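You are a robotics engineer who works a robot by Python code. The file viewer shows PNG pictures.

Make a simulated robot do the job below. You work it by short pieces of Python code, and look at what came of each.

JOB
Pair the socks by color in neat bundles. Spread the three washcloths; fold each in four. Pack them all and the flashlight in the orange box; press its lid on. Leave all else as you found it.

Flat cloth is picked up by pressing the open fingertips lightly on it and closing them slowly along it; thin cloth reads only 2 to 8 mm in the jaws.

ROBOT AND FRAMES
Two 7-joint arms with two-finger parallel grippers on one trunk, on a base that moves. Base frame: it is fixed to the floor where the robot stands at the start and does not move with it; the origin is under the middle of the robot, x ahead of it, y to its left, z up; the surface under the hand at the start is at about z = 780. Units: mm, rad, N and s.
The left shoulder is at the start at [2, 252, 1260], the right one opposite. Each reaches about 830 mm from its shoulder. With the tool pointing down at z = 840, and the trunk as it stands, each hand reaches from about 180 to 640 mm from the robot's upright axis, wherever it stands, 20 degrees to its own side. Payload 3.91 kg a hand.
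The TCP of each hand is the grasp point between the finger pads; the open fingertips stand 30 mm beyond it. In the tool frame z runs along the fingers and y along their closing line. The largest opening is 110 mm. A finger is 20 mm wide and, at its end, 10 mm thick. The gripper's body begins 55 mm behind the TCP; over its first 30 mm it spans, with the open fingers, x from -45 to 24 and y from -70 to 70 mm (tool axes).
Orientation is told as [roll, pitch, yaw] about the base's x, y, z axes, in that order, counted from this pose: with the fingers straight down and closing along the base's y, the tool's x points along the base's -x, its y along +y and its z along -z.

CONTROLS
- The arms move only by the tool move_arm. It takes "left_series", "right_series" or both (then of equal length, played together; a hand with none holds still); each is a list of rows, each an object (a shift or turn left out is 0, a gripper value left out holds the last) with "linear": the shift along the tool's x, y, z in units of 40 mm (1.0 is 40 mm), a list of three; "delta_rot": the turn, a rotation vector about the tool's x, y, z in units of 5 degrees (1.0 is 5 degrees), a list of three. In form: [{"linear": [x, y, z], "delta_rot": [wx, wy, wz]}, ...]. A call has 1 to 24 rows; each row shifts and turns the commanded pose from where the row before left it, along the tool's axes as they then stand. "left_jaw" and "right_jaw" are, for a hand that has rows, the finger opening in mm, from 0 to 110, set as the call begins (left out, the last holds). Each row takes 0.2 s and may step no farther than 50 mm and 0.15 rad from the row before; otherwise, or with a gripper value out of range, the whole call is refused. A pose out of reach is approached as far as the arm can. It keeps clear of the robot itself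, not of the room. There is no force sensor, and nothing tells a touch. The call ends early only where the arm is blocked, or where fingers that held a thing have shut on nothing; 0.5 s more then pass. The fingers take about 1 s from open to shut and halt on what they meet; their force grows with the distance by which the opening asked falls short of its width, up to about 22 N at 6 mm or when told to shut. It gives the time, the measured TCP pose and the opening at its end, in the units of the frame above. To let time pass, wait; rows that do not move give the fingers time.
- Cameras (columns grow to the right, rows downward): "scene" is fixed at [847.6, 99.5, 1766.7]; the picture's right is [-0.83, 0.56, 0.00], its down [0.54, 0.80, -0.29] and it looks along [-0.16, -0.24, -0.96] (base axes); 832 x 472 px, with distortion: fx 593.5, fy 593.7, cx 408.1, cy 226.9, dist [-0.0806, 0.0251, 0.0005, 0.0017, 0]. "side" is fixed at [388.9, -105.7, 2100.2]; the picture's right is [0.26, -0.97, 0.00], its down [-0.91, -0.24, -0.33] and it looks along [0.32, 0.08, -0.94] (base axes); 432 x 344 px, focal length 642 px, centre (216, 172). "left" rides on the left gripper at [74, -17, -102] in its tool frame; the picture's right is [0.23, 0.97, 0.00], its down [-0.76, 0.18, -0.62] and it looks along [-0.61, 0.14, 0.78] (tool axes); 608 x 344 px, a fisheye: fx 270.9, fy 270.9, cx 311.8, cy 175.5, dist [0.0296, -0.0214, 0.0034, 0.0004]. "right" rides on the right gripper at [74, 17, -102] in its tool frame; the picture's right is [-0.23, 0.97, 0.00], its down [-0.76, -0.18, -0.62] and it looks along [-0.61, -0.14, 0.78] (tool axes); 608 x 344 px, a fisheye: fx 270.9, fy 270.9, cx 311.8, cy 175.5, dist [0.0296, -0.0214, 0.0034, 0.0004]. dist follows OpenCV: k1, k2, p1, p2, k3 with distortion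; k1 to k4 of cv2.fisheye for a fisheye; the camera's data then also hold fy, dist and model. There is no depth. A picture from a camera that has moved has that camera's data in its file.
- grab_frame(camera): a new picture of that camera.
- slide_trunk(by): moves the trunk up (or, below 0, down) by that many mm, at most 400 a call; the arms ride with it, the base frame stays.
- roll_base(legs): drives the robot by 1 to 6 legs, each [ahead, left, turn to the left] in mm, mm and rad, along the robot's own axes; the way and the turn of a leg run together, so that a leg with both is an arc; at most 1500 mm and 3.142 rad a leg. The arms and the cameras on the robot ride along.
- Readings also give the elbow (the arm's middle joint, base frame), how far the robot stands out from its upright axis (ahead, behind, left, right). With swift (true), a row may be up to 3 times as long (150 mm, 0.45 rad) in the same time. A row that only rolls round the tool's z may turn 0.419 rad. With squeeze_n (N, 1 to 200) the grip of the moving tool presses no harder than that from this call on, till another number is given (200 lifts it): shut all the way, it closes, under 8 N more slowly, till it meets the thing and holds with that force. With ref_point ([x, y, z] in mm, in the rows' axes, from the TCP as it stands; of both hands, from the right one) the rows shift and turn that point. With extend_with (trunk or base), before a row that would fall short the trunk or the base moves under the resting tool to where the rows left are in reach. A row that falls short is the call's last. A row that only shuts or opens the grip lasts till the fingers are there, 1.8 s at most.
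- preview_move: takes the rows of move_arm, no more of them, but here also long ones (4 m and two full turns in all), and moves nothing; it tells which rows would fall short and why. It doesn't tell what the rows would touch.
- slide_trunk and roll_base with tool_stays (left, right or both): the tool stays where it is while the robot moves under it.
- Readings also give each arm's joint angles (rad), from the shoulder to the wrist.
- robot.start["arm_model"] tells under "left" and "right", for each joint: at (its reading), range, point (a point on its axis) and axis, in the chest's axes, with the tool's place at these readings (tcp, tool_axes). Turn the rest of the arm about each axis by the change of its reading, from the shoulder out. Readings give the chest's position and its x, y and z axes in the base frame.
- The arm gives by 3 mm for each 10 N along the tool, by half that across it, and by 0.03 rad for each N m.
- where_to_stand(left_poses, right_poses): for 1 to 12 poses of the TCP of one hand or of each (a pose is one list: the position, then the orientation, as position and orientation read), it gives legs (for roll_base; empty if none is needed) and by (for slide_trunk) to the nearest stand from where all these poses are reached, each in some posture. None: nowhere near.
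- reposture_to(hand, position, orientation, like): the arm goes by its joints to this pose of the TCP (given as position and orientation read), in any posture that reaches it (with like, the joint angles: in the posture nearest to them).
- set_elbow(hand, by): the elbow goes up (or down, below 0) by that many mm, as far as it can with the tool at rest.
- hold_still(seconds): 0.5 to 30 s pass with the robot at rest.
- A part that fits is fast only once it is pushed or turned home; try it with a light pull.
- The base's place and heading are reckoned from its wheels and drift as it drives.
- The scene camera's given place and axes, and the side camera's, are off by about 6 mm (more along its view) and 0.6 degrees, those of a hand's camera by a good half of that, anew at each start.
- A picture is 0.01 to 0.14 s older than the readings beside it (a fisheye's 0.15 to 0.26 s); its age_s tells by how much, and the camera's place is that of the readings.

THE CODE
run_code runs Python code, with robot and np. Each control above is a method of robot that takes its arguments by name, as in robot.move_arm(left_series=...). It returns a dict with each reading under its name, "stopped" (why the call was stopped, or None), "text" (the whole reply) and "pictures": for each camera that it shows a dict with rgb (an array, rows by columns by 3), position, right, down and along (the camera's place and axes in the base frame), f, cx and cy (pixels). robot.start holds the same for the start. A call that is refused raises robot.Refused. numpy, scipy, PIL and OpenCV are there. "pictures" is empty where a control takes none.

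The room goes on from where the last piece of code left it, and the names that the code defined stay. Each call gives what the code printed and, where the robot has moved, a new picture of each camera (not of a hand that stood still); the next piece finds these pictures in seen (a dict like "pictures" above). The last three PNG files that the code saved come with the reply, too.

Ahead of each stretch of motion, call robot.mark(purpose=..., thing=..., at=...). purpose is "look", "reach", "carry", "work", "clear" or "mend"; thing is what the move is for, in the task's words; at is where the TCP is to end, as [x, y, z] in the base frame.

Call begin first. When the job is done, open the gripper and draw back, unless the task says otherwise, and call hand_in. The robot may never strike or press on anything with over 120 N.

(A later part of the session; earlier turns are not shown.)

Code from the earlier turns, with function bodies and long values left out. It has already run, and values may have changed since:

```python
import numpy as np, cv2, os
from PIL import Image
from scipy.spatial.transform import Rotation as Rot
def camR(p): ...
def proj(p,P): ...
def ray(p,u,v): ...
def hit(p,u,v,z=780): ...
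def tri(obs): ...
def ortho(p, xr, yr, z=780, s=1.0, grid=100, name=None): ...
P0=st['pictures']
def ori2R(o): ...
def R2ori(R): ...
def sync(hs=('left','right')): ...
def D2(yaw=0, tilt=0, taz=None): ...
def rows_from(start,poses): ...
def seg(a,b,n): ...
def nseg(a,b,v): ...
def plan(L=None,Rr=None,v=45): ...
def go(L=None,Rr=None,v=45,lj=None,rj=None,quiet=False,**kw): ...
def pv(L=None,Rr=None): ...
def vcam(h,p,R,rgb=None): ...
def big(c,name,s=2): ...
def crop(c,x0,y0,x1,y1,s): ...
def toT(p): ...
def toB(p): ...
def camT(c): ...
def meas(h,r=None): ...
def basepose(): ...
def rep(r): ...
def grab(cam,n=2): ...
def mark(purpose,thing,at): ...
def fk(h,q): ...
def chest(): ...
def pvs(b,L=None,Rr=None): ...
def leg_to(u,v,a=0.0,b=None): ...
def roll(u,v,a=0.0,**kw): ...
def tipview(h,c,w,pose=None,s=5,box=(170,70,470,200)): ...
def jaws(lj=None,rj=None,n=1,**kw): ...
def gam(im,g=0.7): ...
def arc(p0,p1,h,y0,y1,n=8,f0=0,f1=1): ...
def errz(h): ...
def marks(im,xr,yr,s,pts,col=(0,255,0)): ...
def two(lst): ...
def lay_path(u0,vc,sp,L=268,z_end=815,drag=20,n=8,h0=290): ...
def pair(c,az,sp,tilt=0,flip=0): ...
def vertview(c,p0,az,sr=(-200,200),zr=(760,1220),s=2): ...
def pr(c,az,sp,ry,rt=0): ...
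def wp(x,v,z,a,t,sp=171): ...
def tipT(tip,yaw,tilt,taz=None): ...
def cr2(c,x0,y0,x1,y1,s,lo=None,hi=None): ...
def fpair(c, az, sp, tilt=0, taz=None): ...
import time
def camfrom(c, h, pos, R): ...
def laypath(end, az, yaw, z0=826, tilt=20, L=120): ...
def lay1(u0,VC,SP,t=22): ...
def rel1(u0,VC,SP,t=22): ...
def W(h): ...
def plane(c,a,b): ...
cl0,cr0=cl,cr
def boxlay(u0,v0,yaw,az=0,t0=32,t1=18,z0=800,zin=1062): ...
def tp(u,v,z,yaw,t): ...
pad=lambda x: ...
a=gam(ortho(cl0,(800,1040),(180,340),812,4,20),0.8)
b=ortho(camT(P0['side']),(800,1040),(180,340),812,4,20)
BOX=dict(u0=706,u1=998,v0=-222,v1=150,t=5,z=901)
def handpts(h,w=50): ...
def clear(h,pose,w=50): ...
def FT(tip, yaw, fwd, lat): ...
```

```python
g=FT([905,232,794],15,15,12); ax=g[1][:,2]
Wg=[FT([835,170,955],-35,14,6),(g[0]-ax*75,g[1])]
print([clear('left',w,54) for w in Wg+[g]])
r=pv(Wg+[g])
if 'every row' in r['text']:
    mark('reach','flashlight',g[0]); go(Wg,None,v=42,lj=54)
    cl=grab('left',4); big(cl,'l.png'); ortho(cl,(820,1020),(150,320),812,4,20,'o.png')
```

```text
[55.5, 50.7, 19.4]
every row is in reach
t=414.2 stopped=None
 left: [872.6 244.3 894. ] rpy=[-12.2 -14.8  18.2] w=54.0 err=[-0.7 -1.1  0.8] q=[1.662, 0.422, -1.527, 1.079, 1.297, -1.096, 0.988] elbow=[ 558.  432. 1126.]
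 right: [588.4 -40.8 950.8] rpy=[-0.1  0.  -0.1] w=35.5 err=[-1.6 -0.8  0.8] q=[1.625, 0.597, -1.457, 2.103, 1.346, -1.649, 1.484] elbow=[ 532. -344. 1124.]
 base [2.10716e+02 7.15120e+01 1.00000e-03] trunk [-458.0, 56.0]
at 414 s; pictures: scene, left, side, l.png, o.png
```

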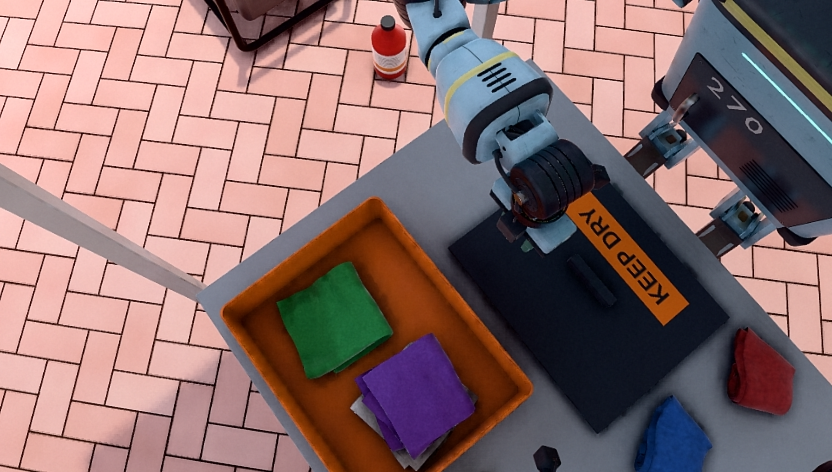

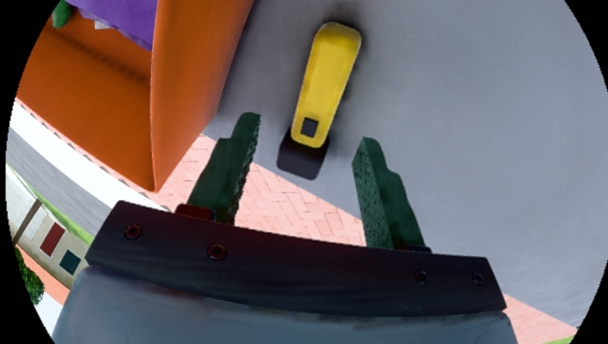

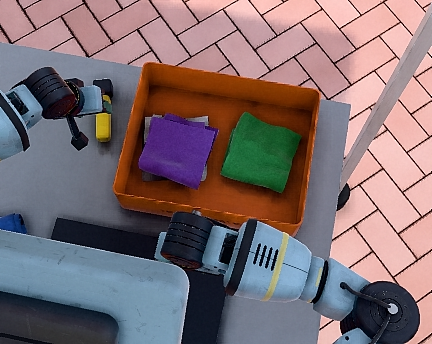

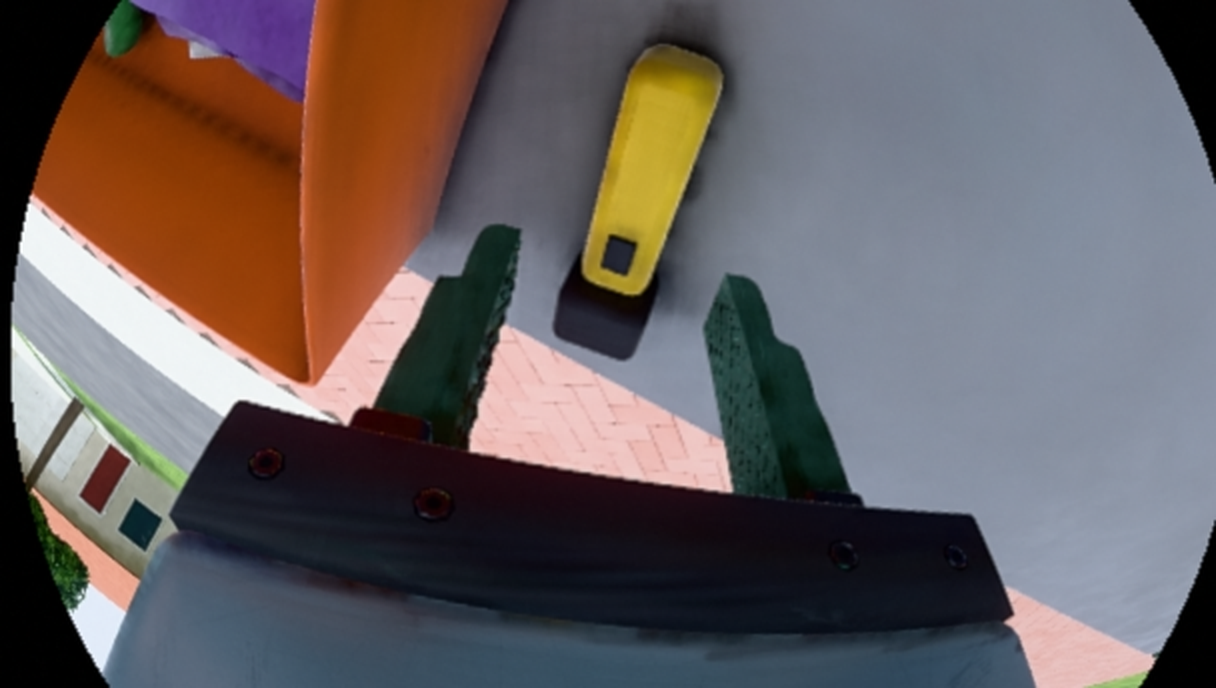

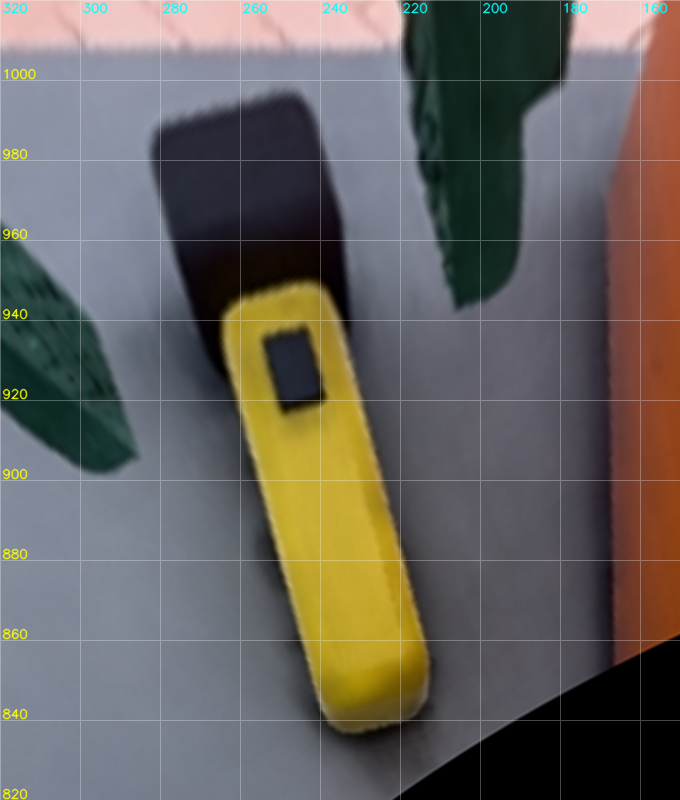

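```python
g=FT([903,238.5,794],14.5,15,12); ax=g[1][:,2]
mark('reach','flashlight',g[0])
go([(g[0]-ax*35,g[1]),g],None,v=[30,20])
if abs(errz('left'))<2.5:
    jaws(0,None)
cl=grab('left',3); big(cl,'l.png',1.5)
```

```text
t=415.5 stopped=None
 left: [893.1 242.1 823.1] rpy=[-12.  -14.6  17.5] w=54.0 err=[-0.8 -0.3  0.8] q=[1.553, 0.253, -1.492, 0.721, 1.316, -0.979, 0.777] elbow=[ 562.  378. 1090.]
 right: [588.5 -40.6 950.8] rpy=[-0.1  0.  -0.1] w=35.5 err=[-1.5 -0.6  0.8] q=[1.625, 0.597, -1.457, 2.103, 1.347, -1.649, 1.484] elbow=[ 532. -344. 1124.]
 base [2.10716e+02 7.15120e+01 1.00000e-03] trunk [-458.0, 56.0]
t=416.1 stopped=None
 left: [893.  241.9 824.7] rpy=[-12.4 -15.   17.6] w=31.9 err=[-0.9 -0.5  2.4] q=[1.552, 0.262, -1.492, 0.738, 1.309, -0.972, 0.789] elbow=[ 562.  381. 1090.]
 right: [588.2 -40.6 950.7] rpy=[-0.1  0.  -0.1] w=35.5 err=[-1.8 -0.6  0.7] q=[1.625, 0.597, -1.457, 2.103, 1.346, -1.649, 1.484] elbow=[ 532. -344. 1124.]
 base [2.10716e+02 7.15120e+01 1.00000e-03] trunk [-458.0, 56.0]
at 416 s; pictures: scene, left, side, l.png
```

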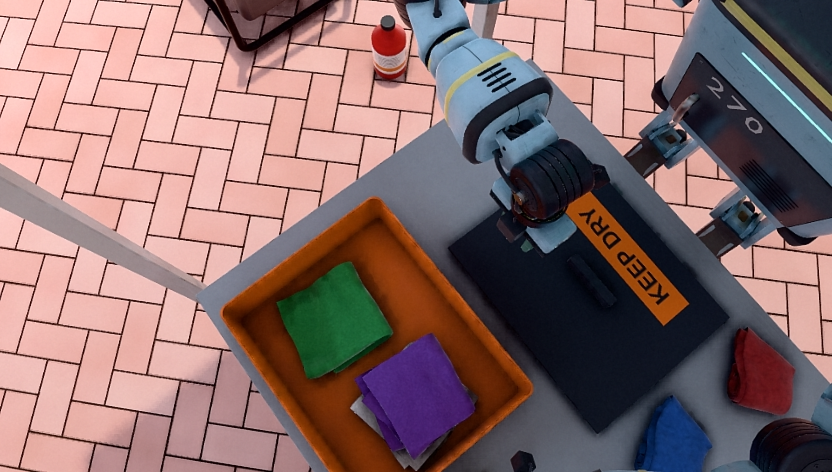

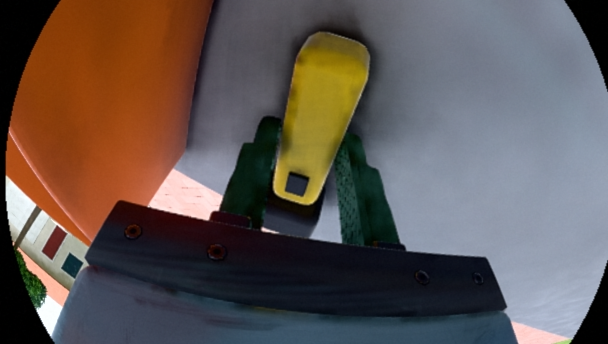

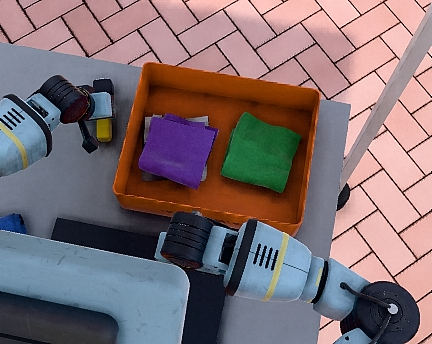

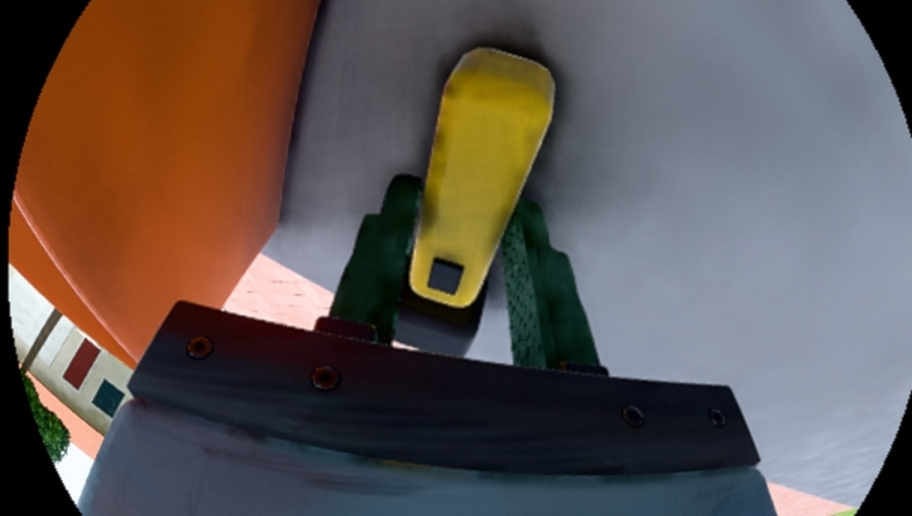

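```python
Wc=[FT([897,242,850],14,15,12),FT([885,238,940],12,15,12),FT([868,170,950],6,14,11),FT([858,98,935],0,13,9),FT([858,96,870],0,12,8),FT([858,96,835],0,12,8)]
print([clear('left',w,44) for w in Wc])
r=pv(Wc)
if 'every row' in r['text']:
    mark('carry','flashlight',Wc[-1][0]); go(Wc,None,v=[28,36,36,34,28,16])
    cl=grab('left',3); big(cl,'l.png',1.5)
```

```text
[48.2, 69.8, 53.3, 31.1, 6.0, 0.0]
every row is in reach
t=419.9 stopped=None
 left: [851.1  99.2 865.9] rpy=[ -8.  -12.    1.6] w=29.8 err=[-0.6 -0.9  1.8] q=[1.648, 0.054, -1.581, 0.799, 1.346, -1.126, 0.796] elbow=[ 575.  311. 1115.]
 right: [588.3 -40.6 950.9] rpy=[-0.1  0.  -0.1] w=35.5 err=[-1.7 -0.6  0.9] q=[1.625, 0.597, -1.456, 2.103, 1.347, -1.649, 1.484] elbow=[ 532. -344. 1124.]
 base [2.10716e+02 7.15120e+01 1.00000e-03] trunk [-458.0, 56.0]
at 420 s; pictures: scene, left, side, l.png
```

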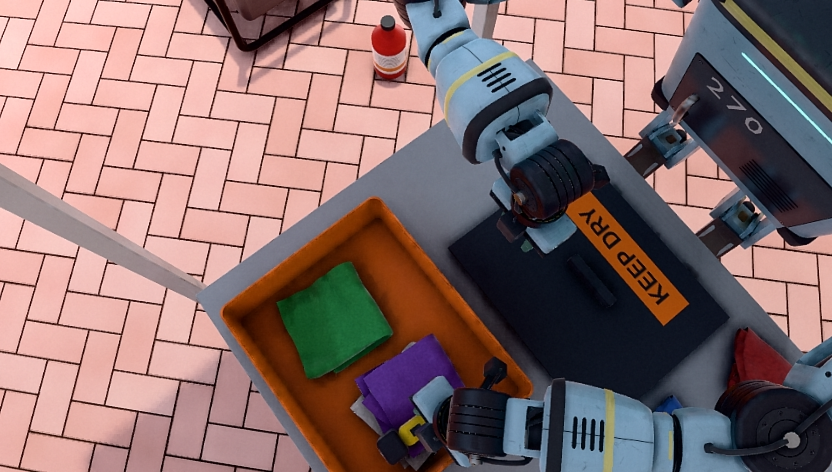

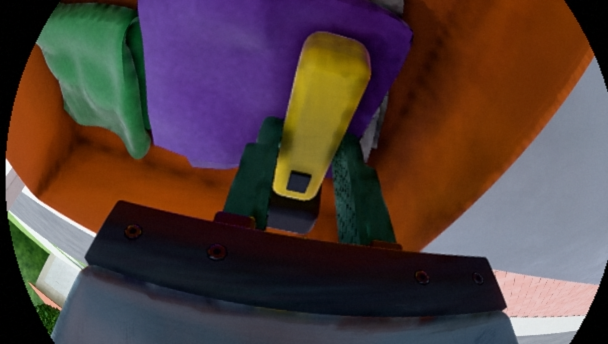

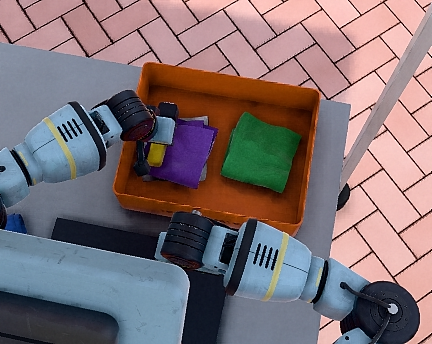

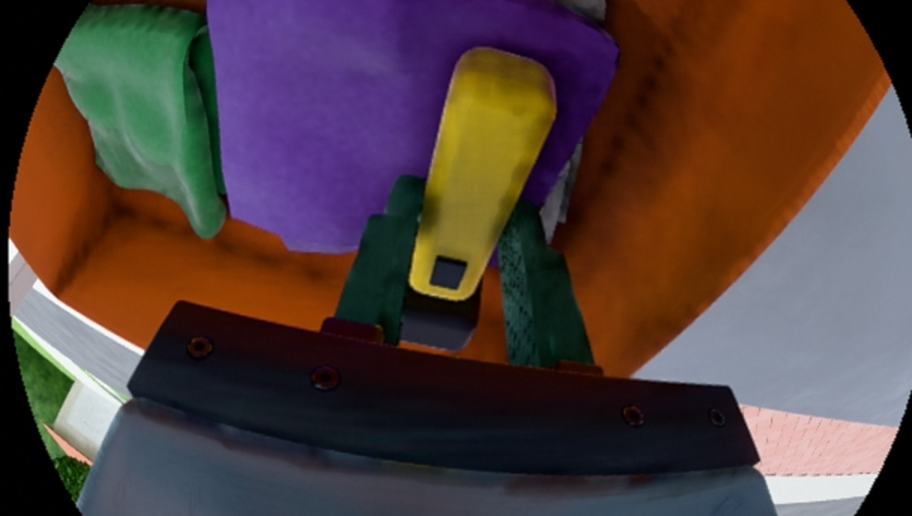

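```python
w0=FT([858,95,833],0,12,8)
mark('clear','flashlight',FT([850,100,935],0,12,8)[0])
go([w0,w0,FT([857,95,838],0,12,8),FT([853,97,875],0,12,6),FT([845,105,935],0,12,5)],None,v=35,lj=38)
cl=grab('left',3); big(cl,'l.png',1.5); c_fl=cl
```

```text
t=421.7 stopped=None
 left: [838.2 107.  964.9] rpy=[ -4.9 -12.    1. ] w=37.7 err=[-0.6 -0.5  0.7] q=[1.808, 0.152, -1.562, 1.047, 1.374, -1.323, 0.923] elbow=[ 584.  343. 1169.]
 right: [588.4 -40.8 950.3] rpy=[-0.1  0.1 -0.1] w=35.5 err=[-1.6 -0.8  0.3] q=[1.625, 0.597, -1.457, 2.103, 1.346, -1.649, 1.484] elbow=[ 532. -344. 1123.]
 base [2.1071e+02 7.1412e+01 1.0000e-03] trunk [-458.0, 56.0]
at 422 s; pictures: scene, left, side, l.png
```

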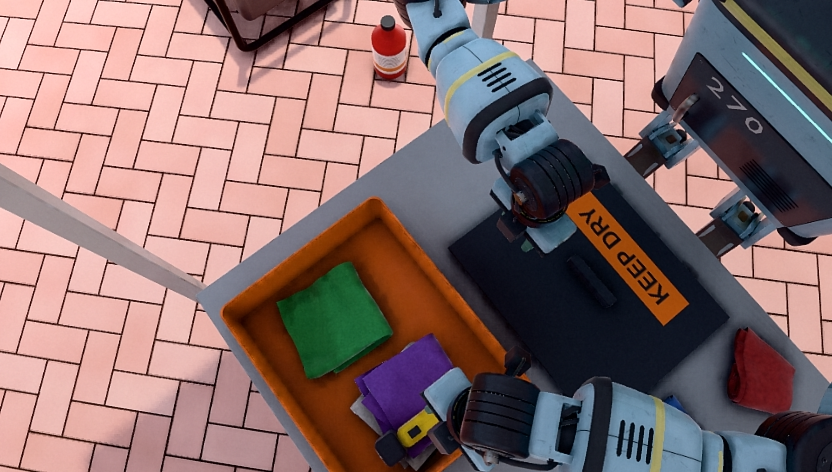

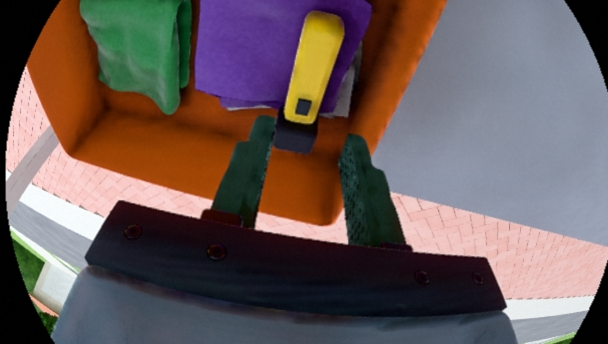

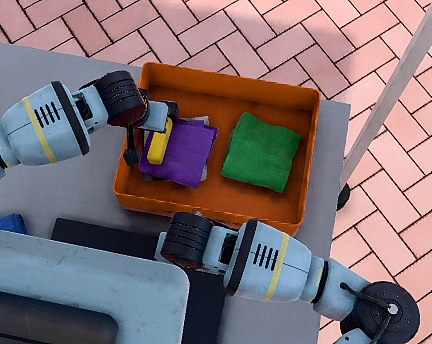

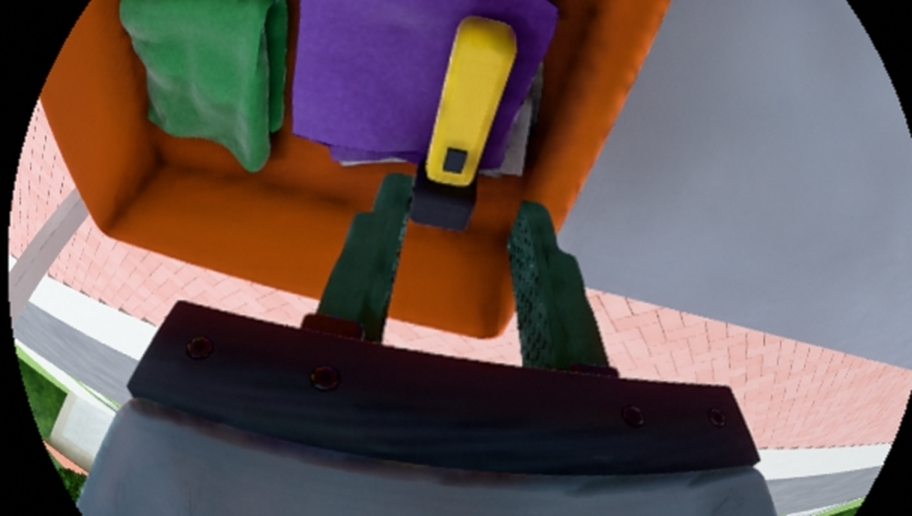

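```python
Wb=[(np.array([760,230,965.]),D2(-25,6,0)),tipT([615,375,850],-59,11,211)]
r=pv(Wb+[tipT([614,374,788],-59,11,211),tipT([600,365,950],-59,0),tipT([760,160,1060],20,20,0),tipT([900,24,1000],90,33,0),tipT([920,22,940],90,36,0),tipT([870,22,880],90,28,0),tipT([822,22,838],90,18,0)])
mark('reach','blue socks',Wb[-1][0]); go(Wb,None,v=45,lj=58)
cl=grab('left',4); big(cl,'l.png',1.5); ortho(cl,(490,700),(250,470),798,4,20,'o.png')
```

```text
every row is in reach
t=424.1 stopped=None
 left: [619.4 376.9 880.9] rpy=[-11.    0.1 -59.1] w=57.6 err=[-0.5 -1.   1.5] q=[1.663, 1.059, -1.676, 1.876, 1.55, -1.347, -0.225] elbow=[ 435.  598. 1154.]
 right: [588.6 -40.9 950.6] rpy=[-0.1  0.  -0.1] w=35.5 err=[-1.4 -0.9  0.6] q=[1.623, 0.597, -1.457, 2.101, 1.346, -1.648, 1.484] elbow=[ 532. -344. 1124.]
 base [2.1071e+02 7.1412e+01 1.0000e-03] trunk [-458.0, 56.0]
at 424 s; pictures: scene, left, side, l.png, o.png
```

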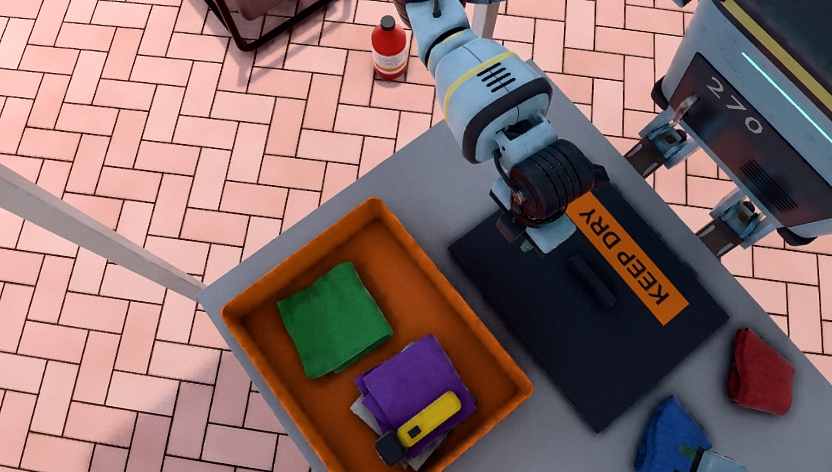

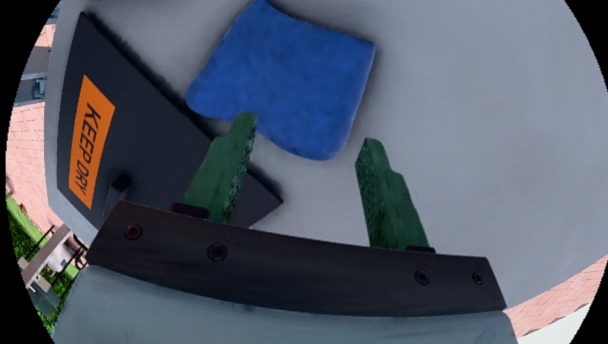

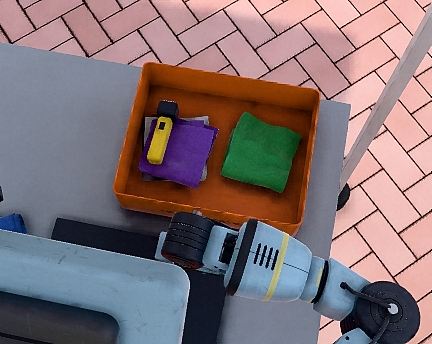

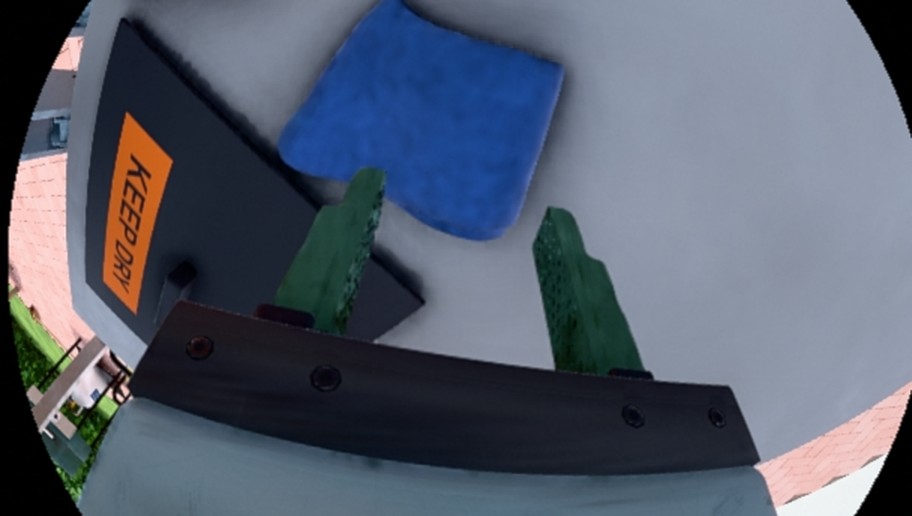

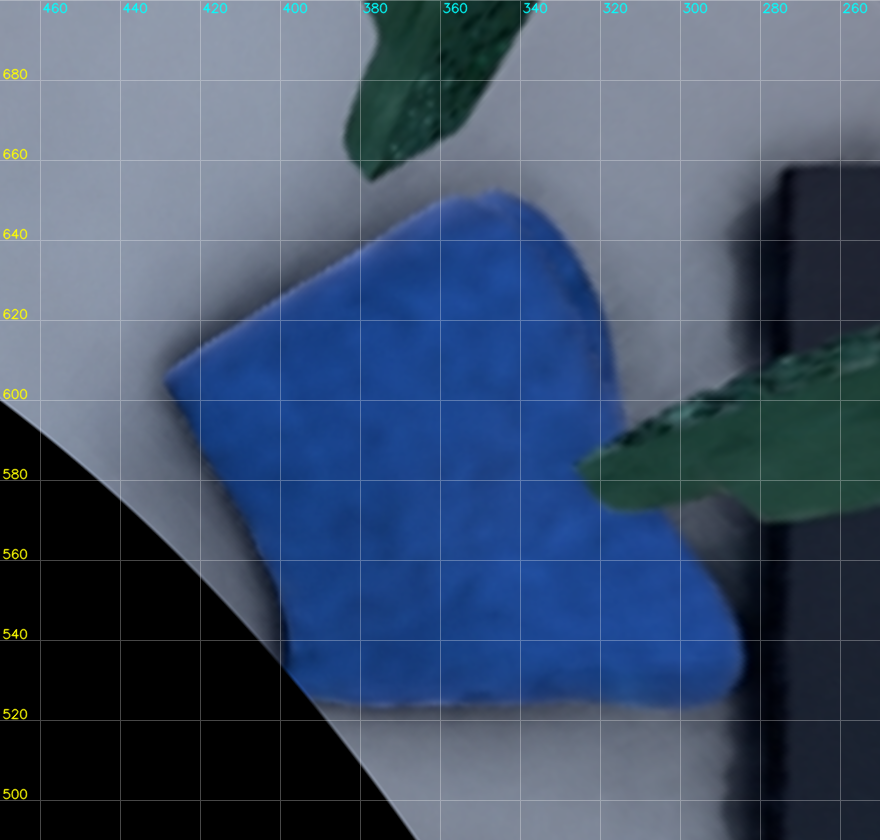

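```python
TB=np.array([606.7,379,786.9])
mark('reach','blue socks',TB+[0,0,30])
go([tipT(TB+[2,1,40],-58.5,11,211.5),tipT(TB+[0,0,16],-58.5,11,211.5),tipT(TB,-58.5,11,211.5)],None,v=[30,26,14])
c_a=grab('left',2)
if errz('left')<6:
    mark('carry','blue socks',TB+[0,0,30]); jaws(0,None)
cl=grab('left',3)
Image.fromarray(np.hstack([gam(cr2(c_a,130,0,430,240,3),0.8),gam(cr2(cl,130,0,430,240,3),0.8)])).save('o.png')
```

```text
t=425.2 stopped=None
 left: [611.5 381.4 819.5] rpy=[-11.2   0.1 -58.7] w=57.8 err=[-0.1 -0.6  3.2] q=[1.543, 1.026, -1.703, 1.799, 1.471, -1.232, -0.25] elbow=[ 436.  592. 1128.]
 right: [588.3 -40.7 950.8] rpy=[-0.1  0.  -0.1] w=35.5 err=[-1.7 -0.7  0.8] q=[1.623, 0.597, -1.457, 2.101, 1.346, -1.648, 1.484] elbow=[ 532. -344. 1124.]
 base [2.10716e+02 7.15120e+01 1.00000e-03] trunk [-458.0, 56.0]
t=427.3 stopped=None
 left: [611.4 379.8 822.8] rpy=[-11.3  -0.1 -58.8] w=17.0 err=[-0.2 -2.2  6.5] q=[1.576, 1.03, -1.733, 1.81, 1.491, -1.223, -0.25] elbow=[ 437.  593. 1132.]
 right: [587.8 -41.2 950.7] rpy=[ 0.   0.  -0.1] w=35.5 err=[-2.2 -1.2  0.7] q=[1.627, 0.597, -1.456, 2.105, 1.347, -1.651, 1.485] elbow=[ 533. -344. 1123.]
 base [2.10716e+02 7.15120e+01 1.00000e-03] trunk [-458.0, 56.0]
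at 427 s; pictures: scene, left, side, o.png
```

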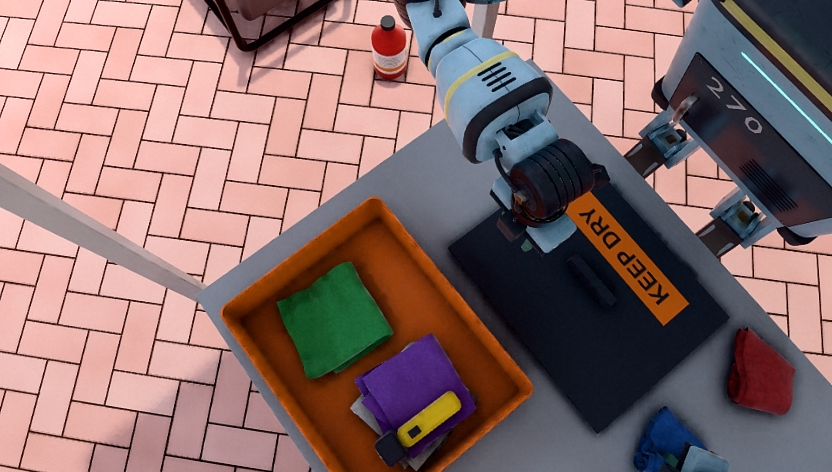

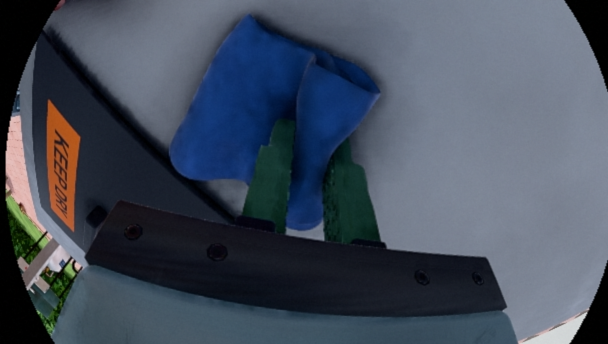

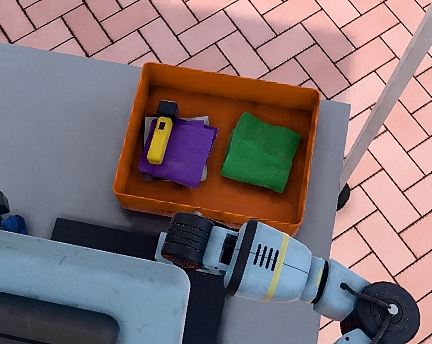

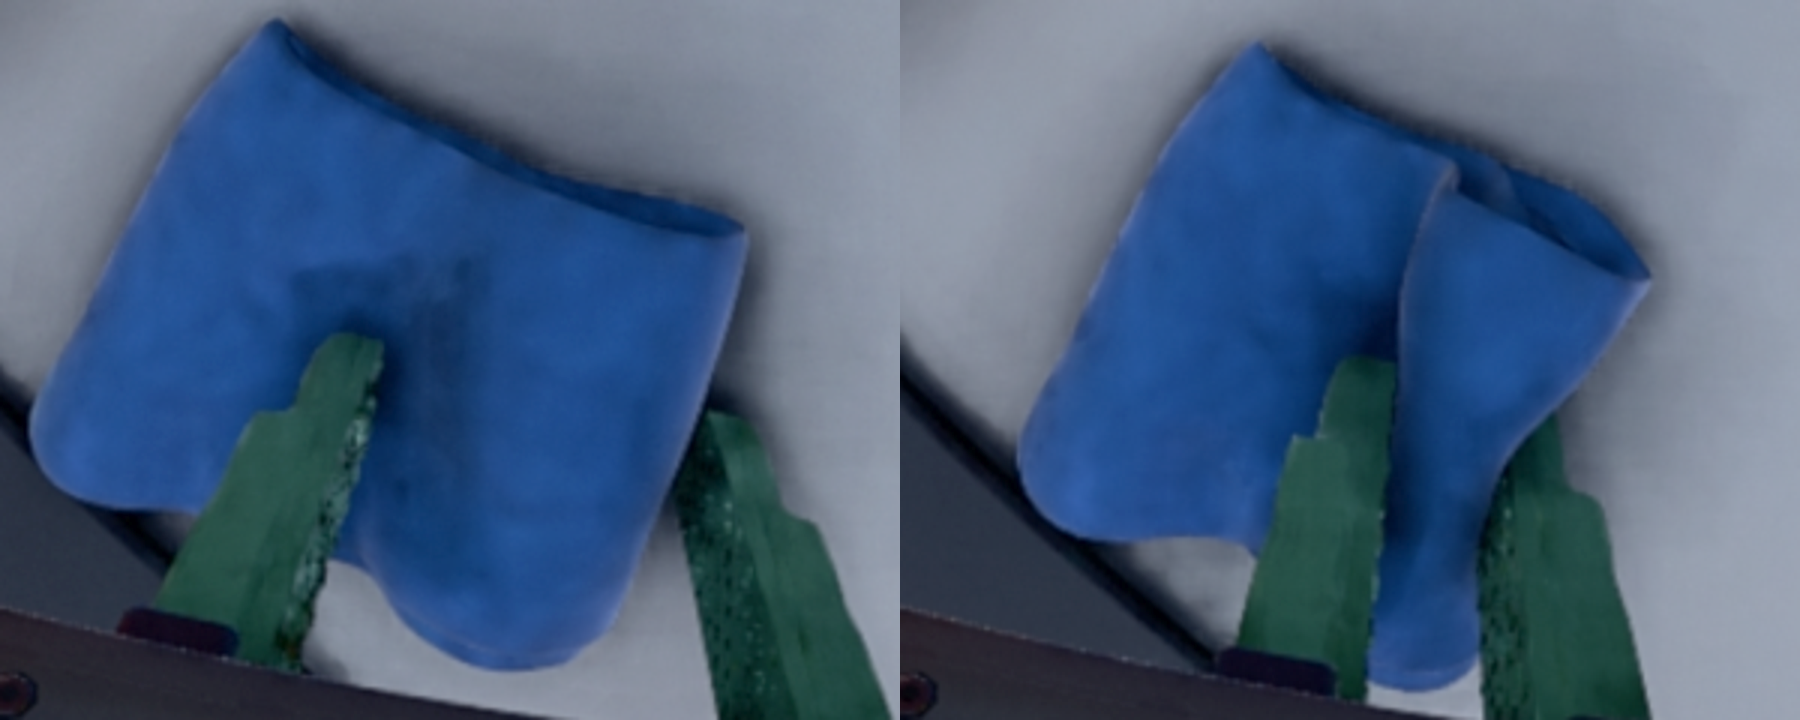

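```python
a=np.array([-0.853,-0.522,0])
Wc=[tipT(TB+a*4+[0,0,40],-58.5,9,211.5),tipT(TB+a*14+[0,0,90],-58,5,211.5),tipT(TB+a*10+[0,0,140],-55,0),tipT([625,350,990],-30,4,0),tipT([690,250,1060],20,12,0),tipT([775,130,1065],65,22,0)]
mark('carry','blue socks',Wc[-1][0]); go(Wc,None,v=[24,24,26,32,36,36]); time.sleep(0.5)
cl=grab('left',3); sc=grab('scene',4); sd=grab('side',4); big(cl,'l.png',1.5)
```

```text
t=432.5 stopped=None
 left: [ 763.6  128.4 1093.4] rpy=[-20.   -9.2  66.6] w=14.4 err=[-0.2 -1.6  0.6] q=[2.009, 0.356, -1.503, 1.614, 1.306, -1.553, 2.388] elbow=[ 572.  411. 1236.]
 right: [588.7 -40.8 950.7] rpy=[-0.1  0.  -0.1] w=35.5 err=[-1.3 -0.8  0.7] q=[1.625, 0.597, -1.457, 2.103, 1.347, -1.649, 1.484] elbow=[ 532. -344. 1124.]
 base [2.1071e+02 7.1412e+01 1.0000e-03] trunk [-458.0, 56.0]
at 434 s; pictures: scene, left, side, l.png
```

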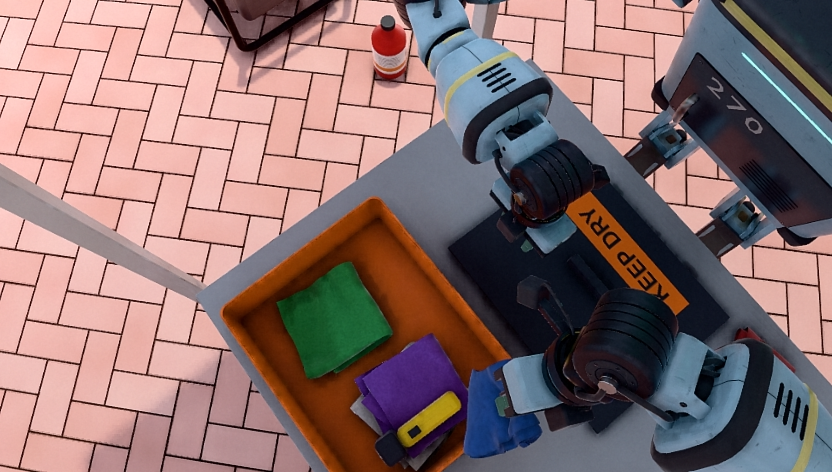

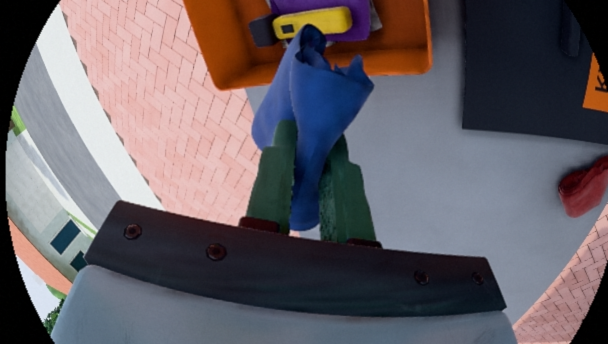

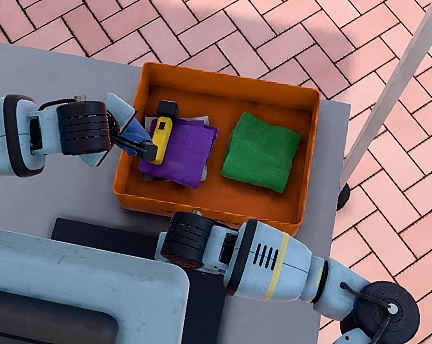

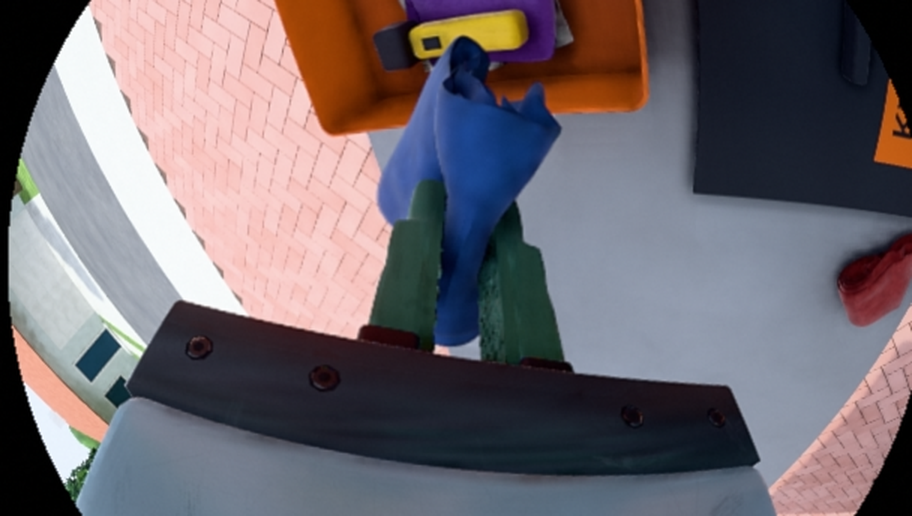

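```python
sc=grab('scene',3); sd=grab('side',3); lc=grab('left',2)
big(sc,'a.png',1.6); 
ortho(sc,(280,1050),(-280,480),820,1.2,100,'b.png')
big(lc,'c.png',1.6)
```

```text
at 434 s; pictures: a.png, b.png, c.png
```

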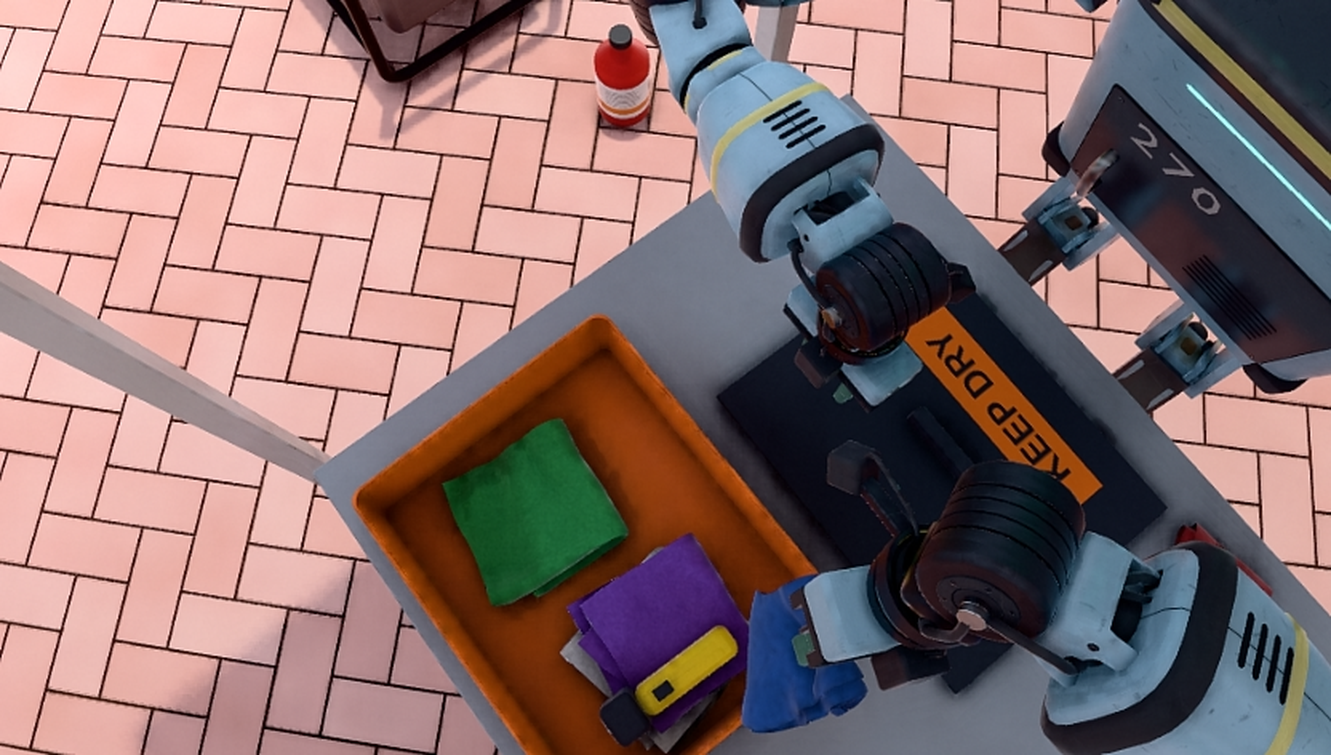

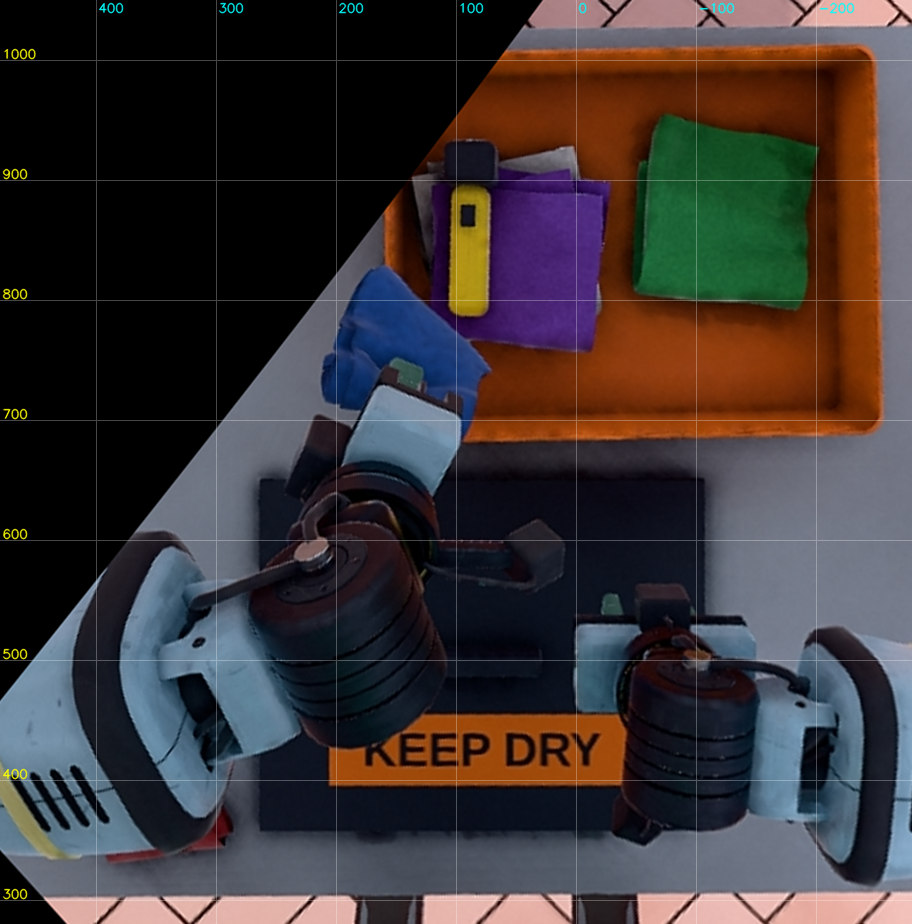

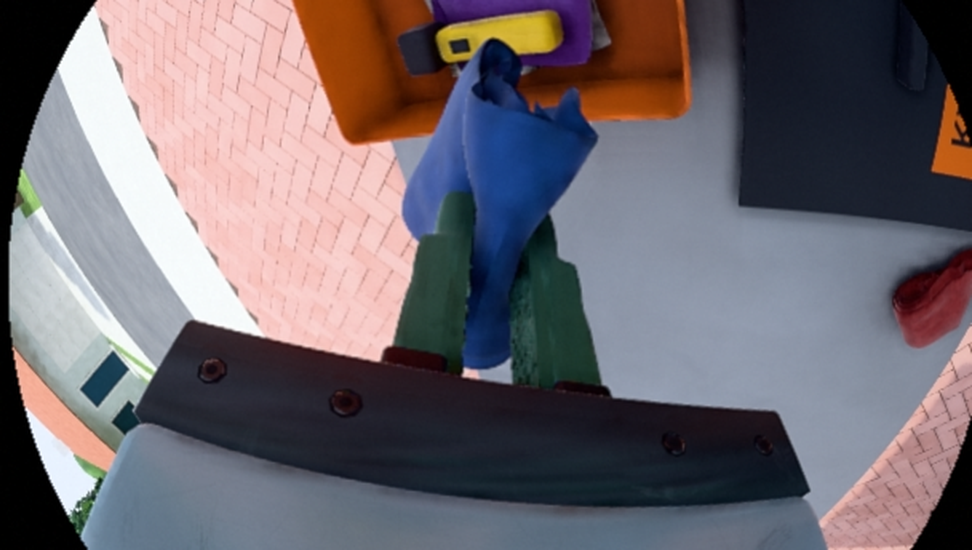

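```python
path=[tipT([900,24,1000],90,33,0),tipT([920,22,940],90,36,0),tipT([870,22,880],90,28,0),tipT([822,22,840],90,18,0)]
print([clear('left',p,20) for p in path])
r=pv(path)
if 'every row' in r['text']:
    mark('carry','blue sock bundle',path[-1][0])
    r=go(path,None,v=[40,30,22,16])
    print(W('left'),errz('left'))
```

```text
[133.7, 76.2, 60.9, 18.2]
every row is in reach
t=437.2 stopped=None
 left: [812.9  21.3 869.6] rpy=[-18.2   0.   90.2] w=14.2 err=[ 0.2 -0.7  1.1] q=[1.621, -0.101, -1.587, 0.876, 1.058, -1.239, 2.646] elbow=[ 567.  259. 1109.]
 right: [588.5 -40.7 950.8] rpy=[-0.1  0.  -0.1] w=35.5 err=[-1.5 -0.7  0.8] q=[1.625, 0.597, -1.457, 2.103, 1.346, -1.649, 1.484] elbow=[ 532. -344. 1124.]
 base [2.10716e+02 7.15120e+01 1.00000e-03] trunk [-458.0, 56.0]
14.2 1.068304511145243
at 437 s; pictures: scene, left, side
```

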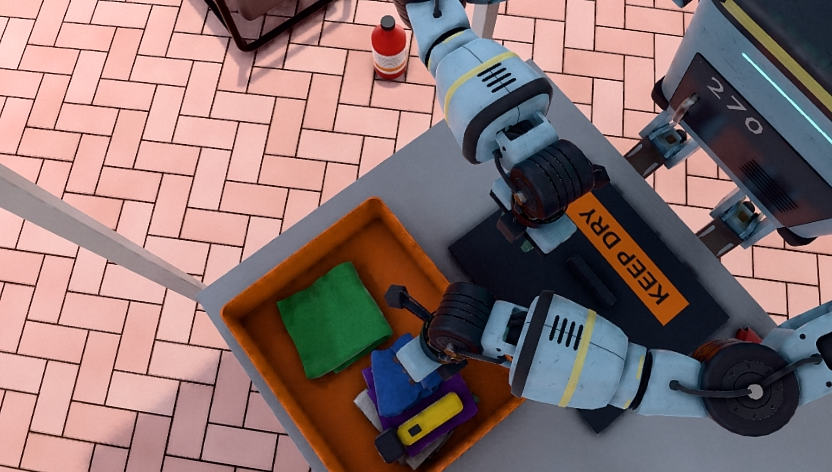

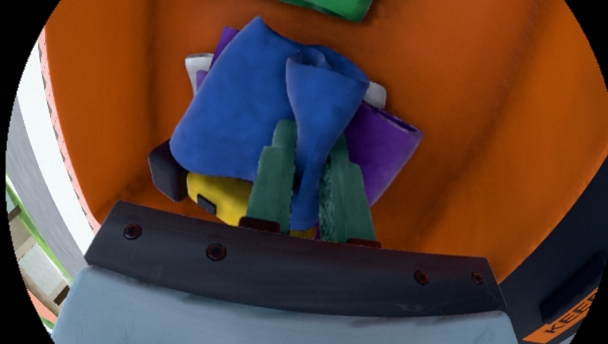

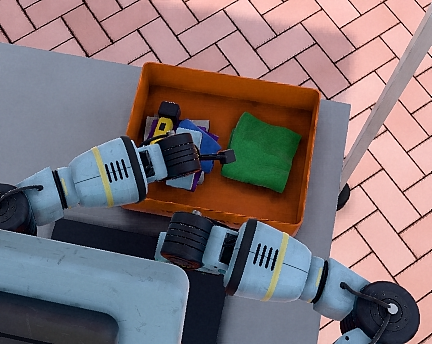

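```python
lc=grab('left',3); sc=grab('scene',3)
Image.fromarray(gam(cr2(lc,130,0,470,260,3),0.8)).save('a.png')
Image.fromarray(gam(cr2(sc,320,300,520,470,5),0.8)).save('b.png')
```

```text
at 438 s; pictures: a.png, b.png
```

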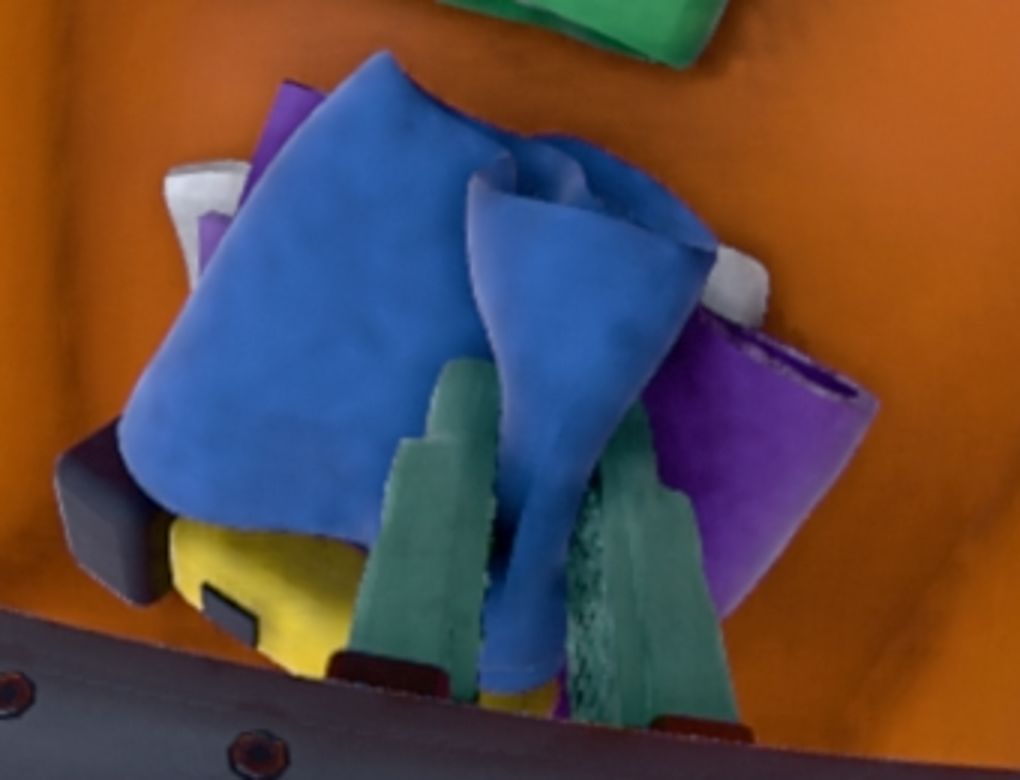

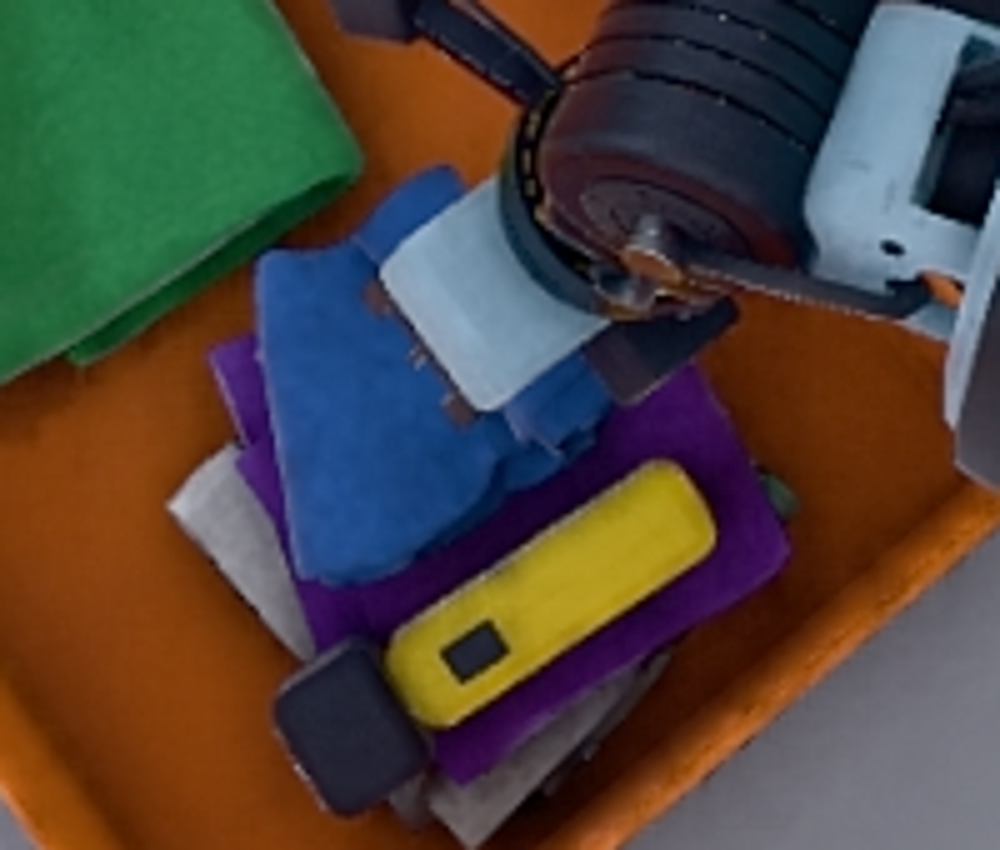

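```python
path=[tipT([818,22,840],90,18,0),tipT([812,22,842],90,18,0),tipT([804,22,852],90,19,0),tipT([802,22,880],90,18,0),tipT([790,40,960],80,16,0),tipT([640,190,990],55,5,0)]
print([clear('left',p,40) for p in path])
r=pv(path)
if 'every row' in r['text']:
    mark('clear','blue sock bundle',path[-1][0])
    r=go(path,None,v=[2,3,8,16,35,45],lj=40)
    print(W('left'),errz('left'))
```

```text
[14.2, 8.2, 8.6, 38.2, 70.2, 103.2]
every row is in reach
t=441.4 stopped=None
 left: [ 636.3  189.1 1021.4] rpy=[-4.3 -2.9 54.9] w=40.3 err=[-1.1 -0.9  1.5] q=[1.838, 0.604, -1.459, 2.025, 1.459, -1.644, 2.368] elbow=[ 542.  487. 1184.]
 right: [588.4 -40.6 950.7] rpy=[-0.1  0.  -0.1] w=35.5 err=[-1.6 -0.6  0.7] q=[1.627, 0.597, -1.456, 2.105, 1.347, -1.651, 1.485] elbow=[ 532. -344. 1123.]
 base [2.10716e+02 7.15120e+01 1.00000e-03] trunk [-458.0, 56.0]
40.3 1.5141590572475252
at 441 s; pictures: scene, left, side
```

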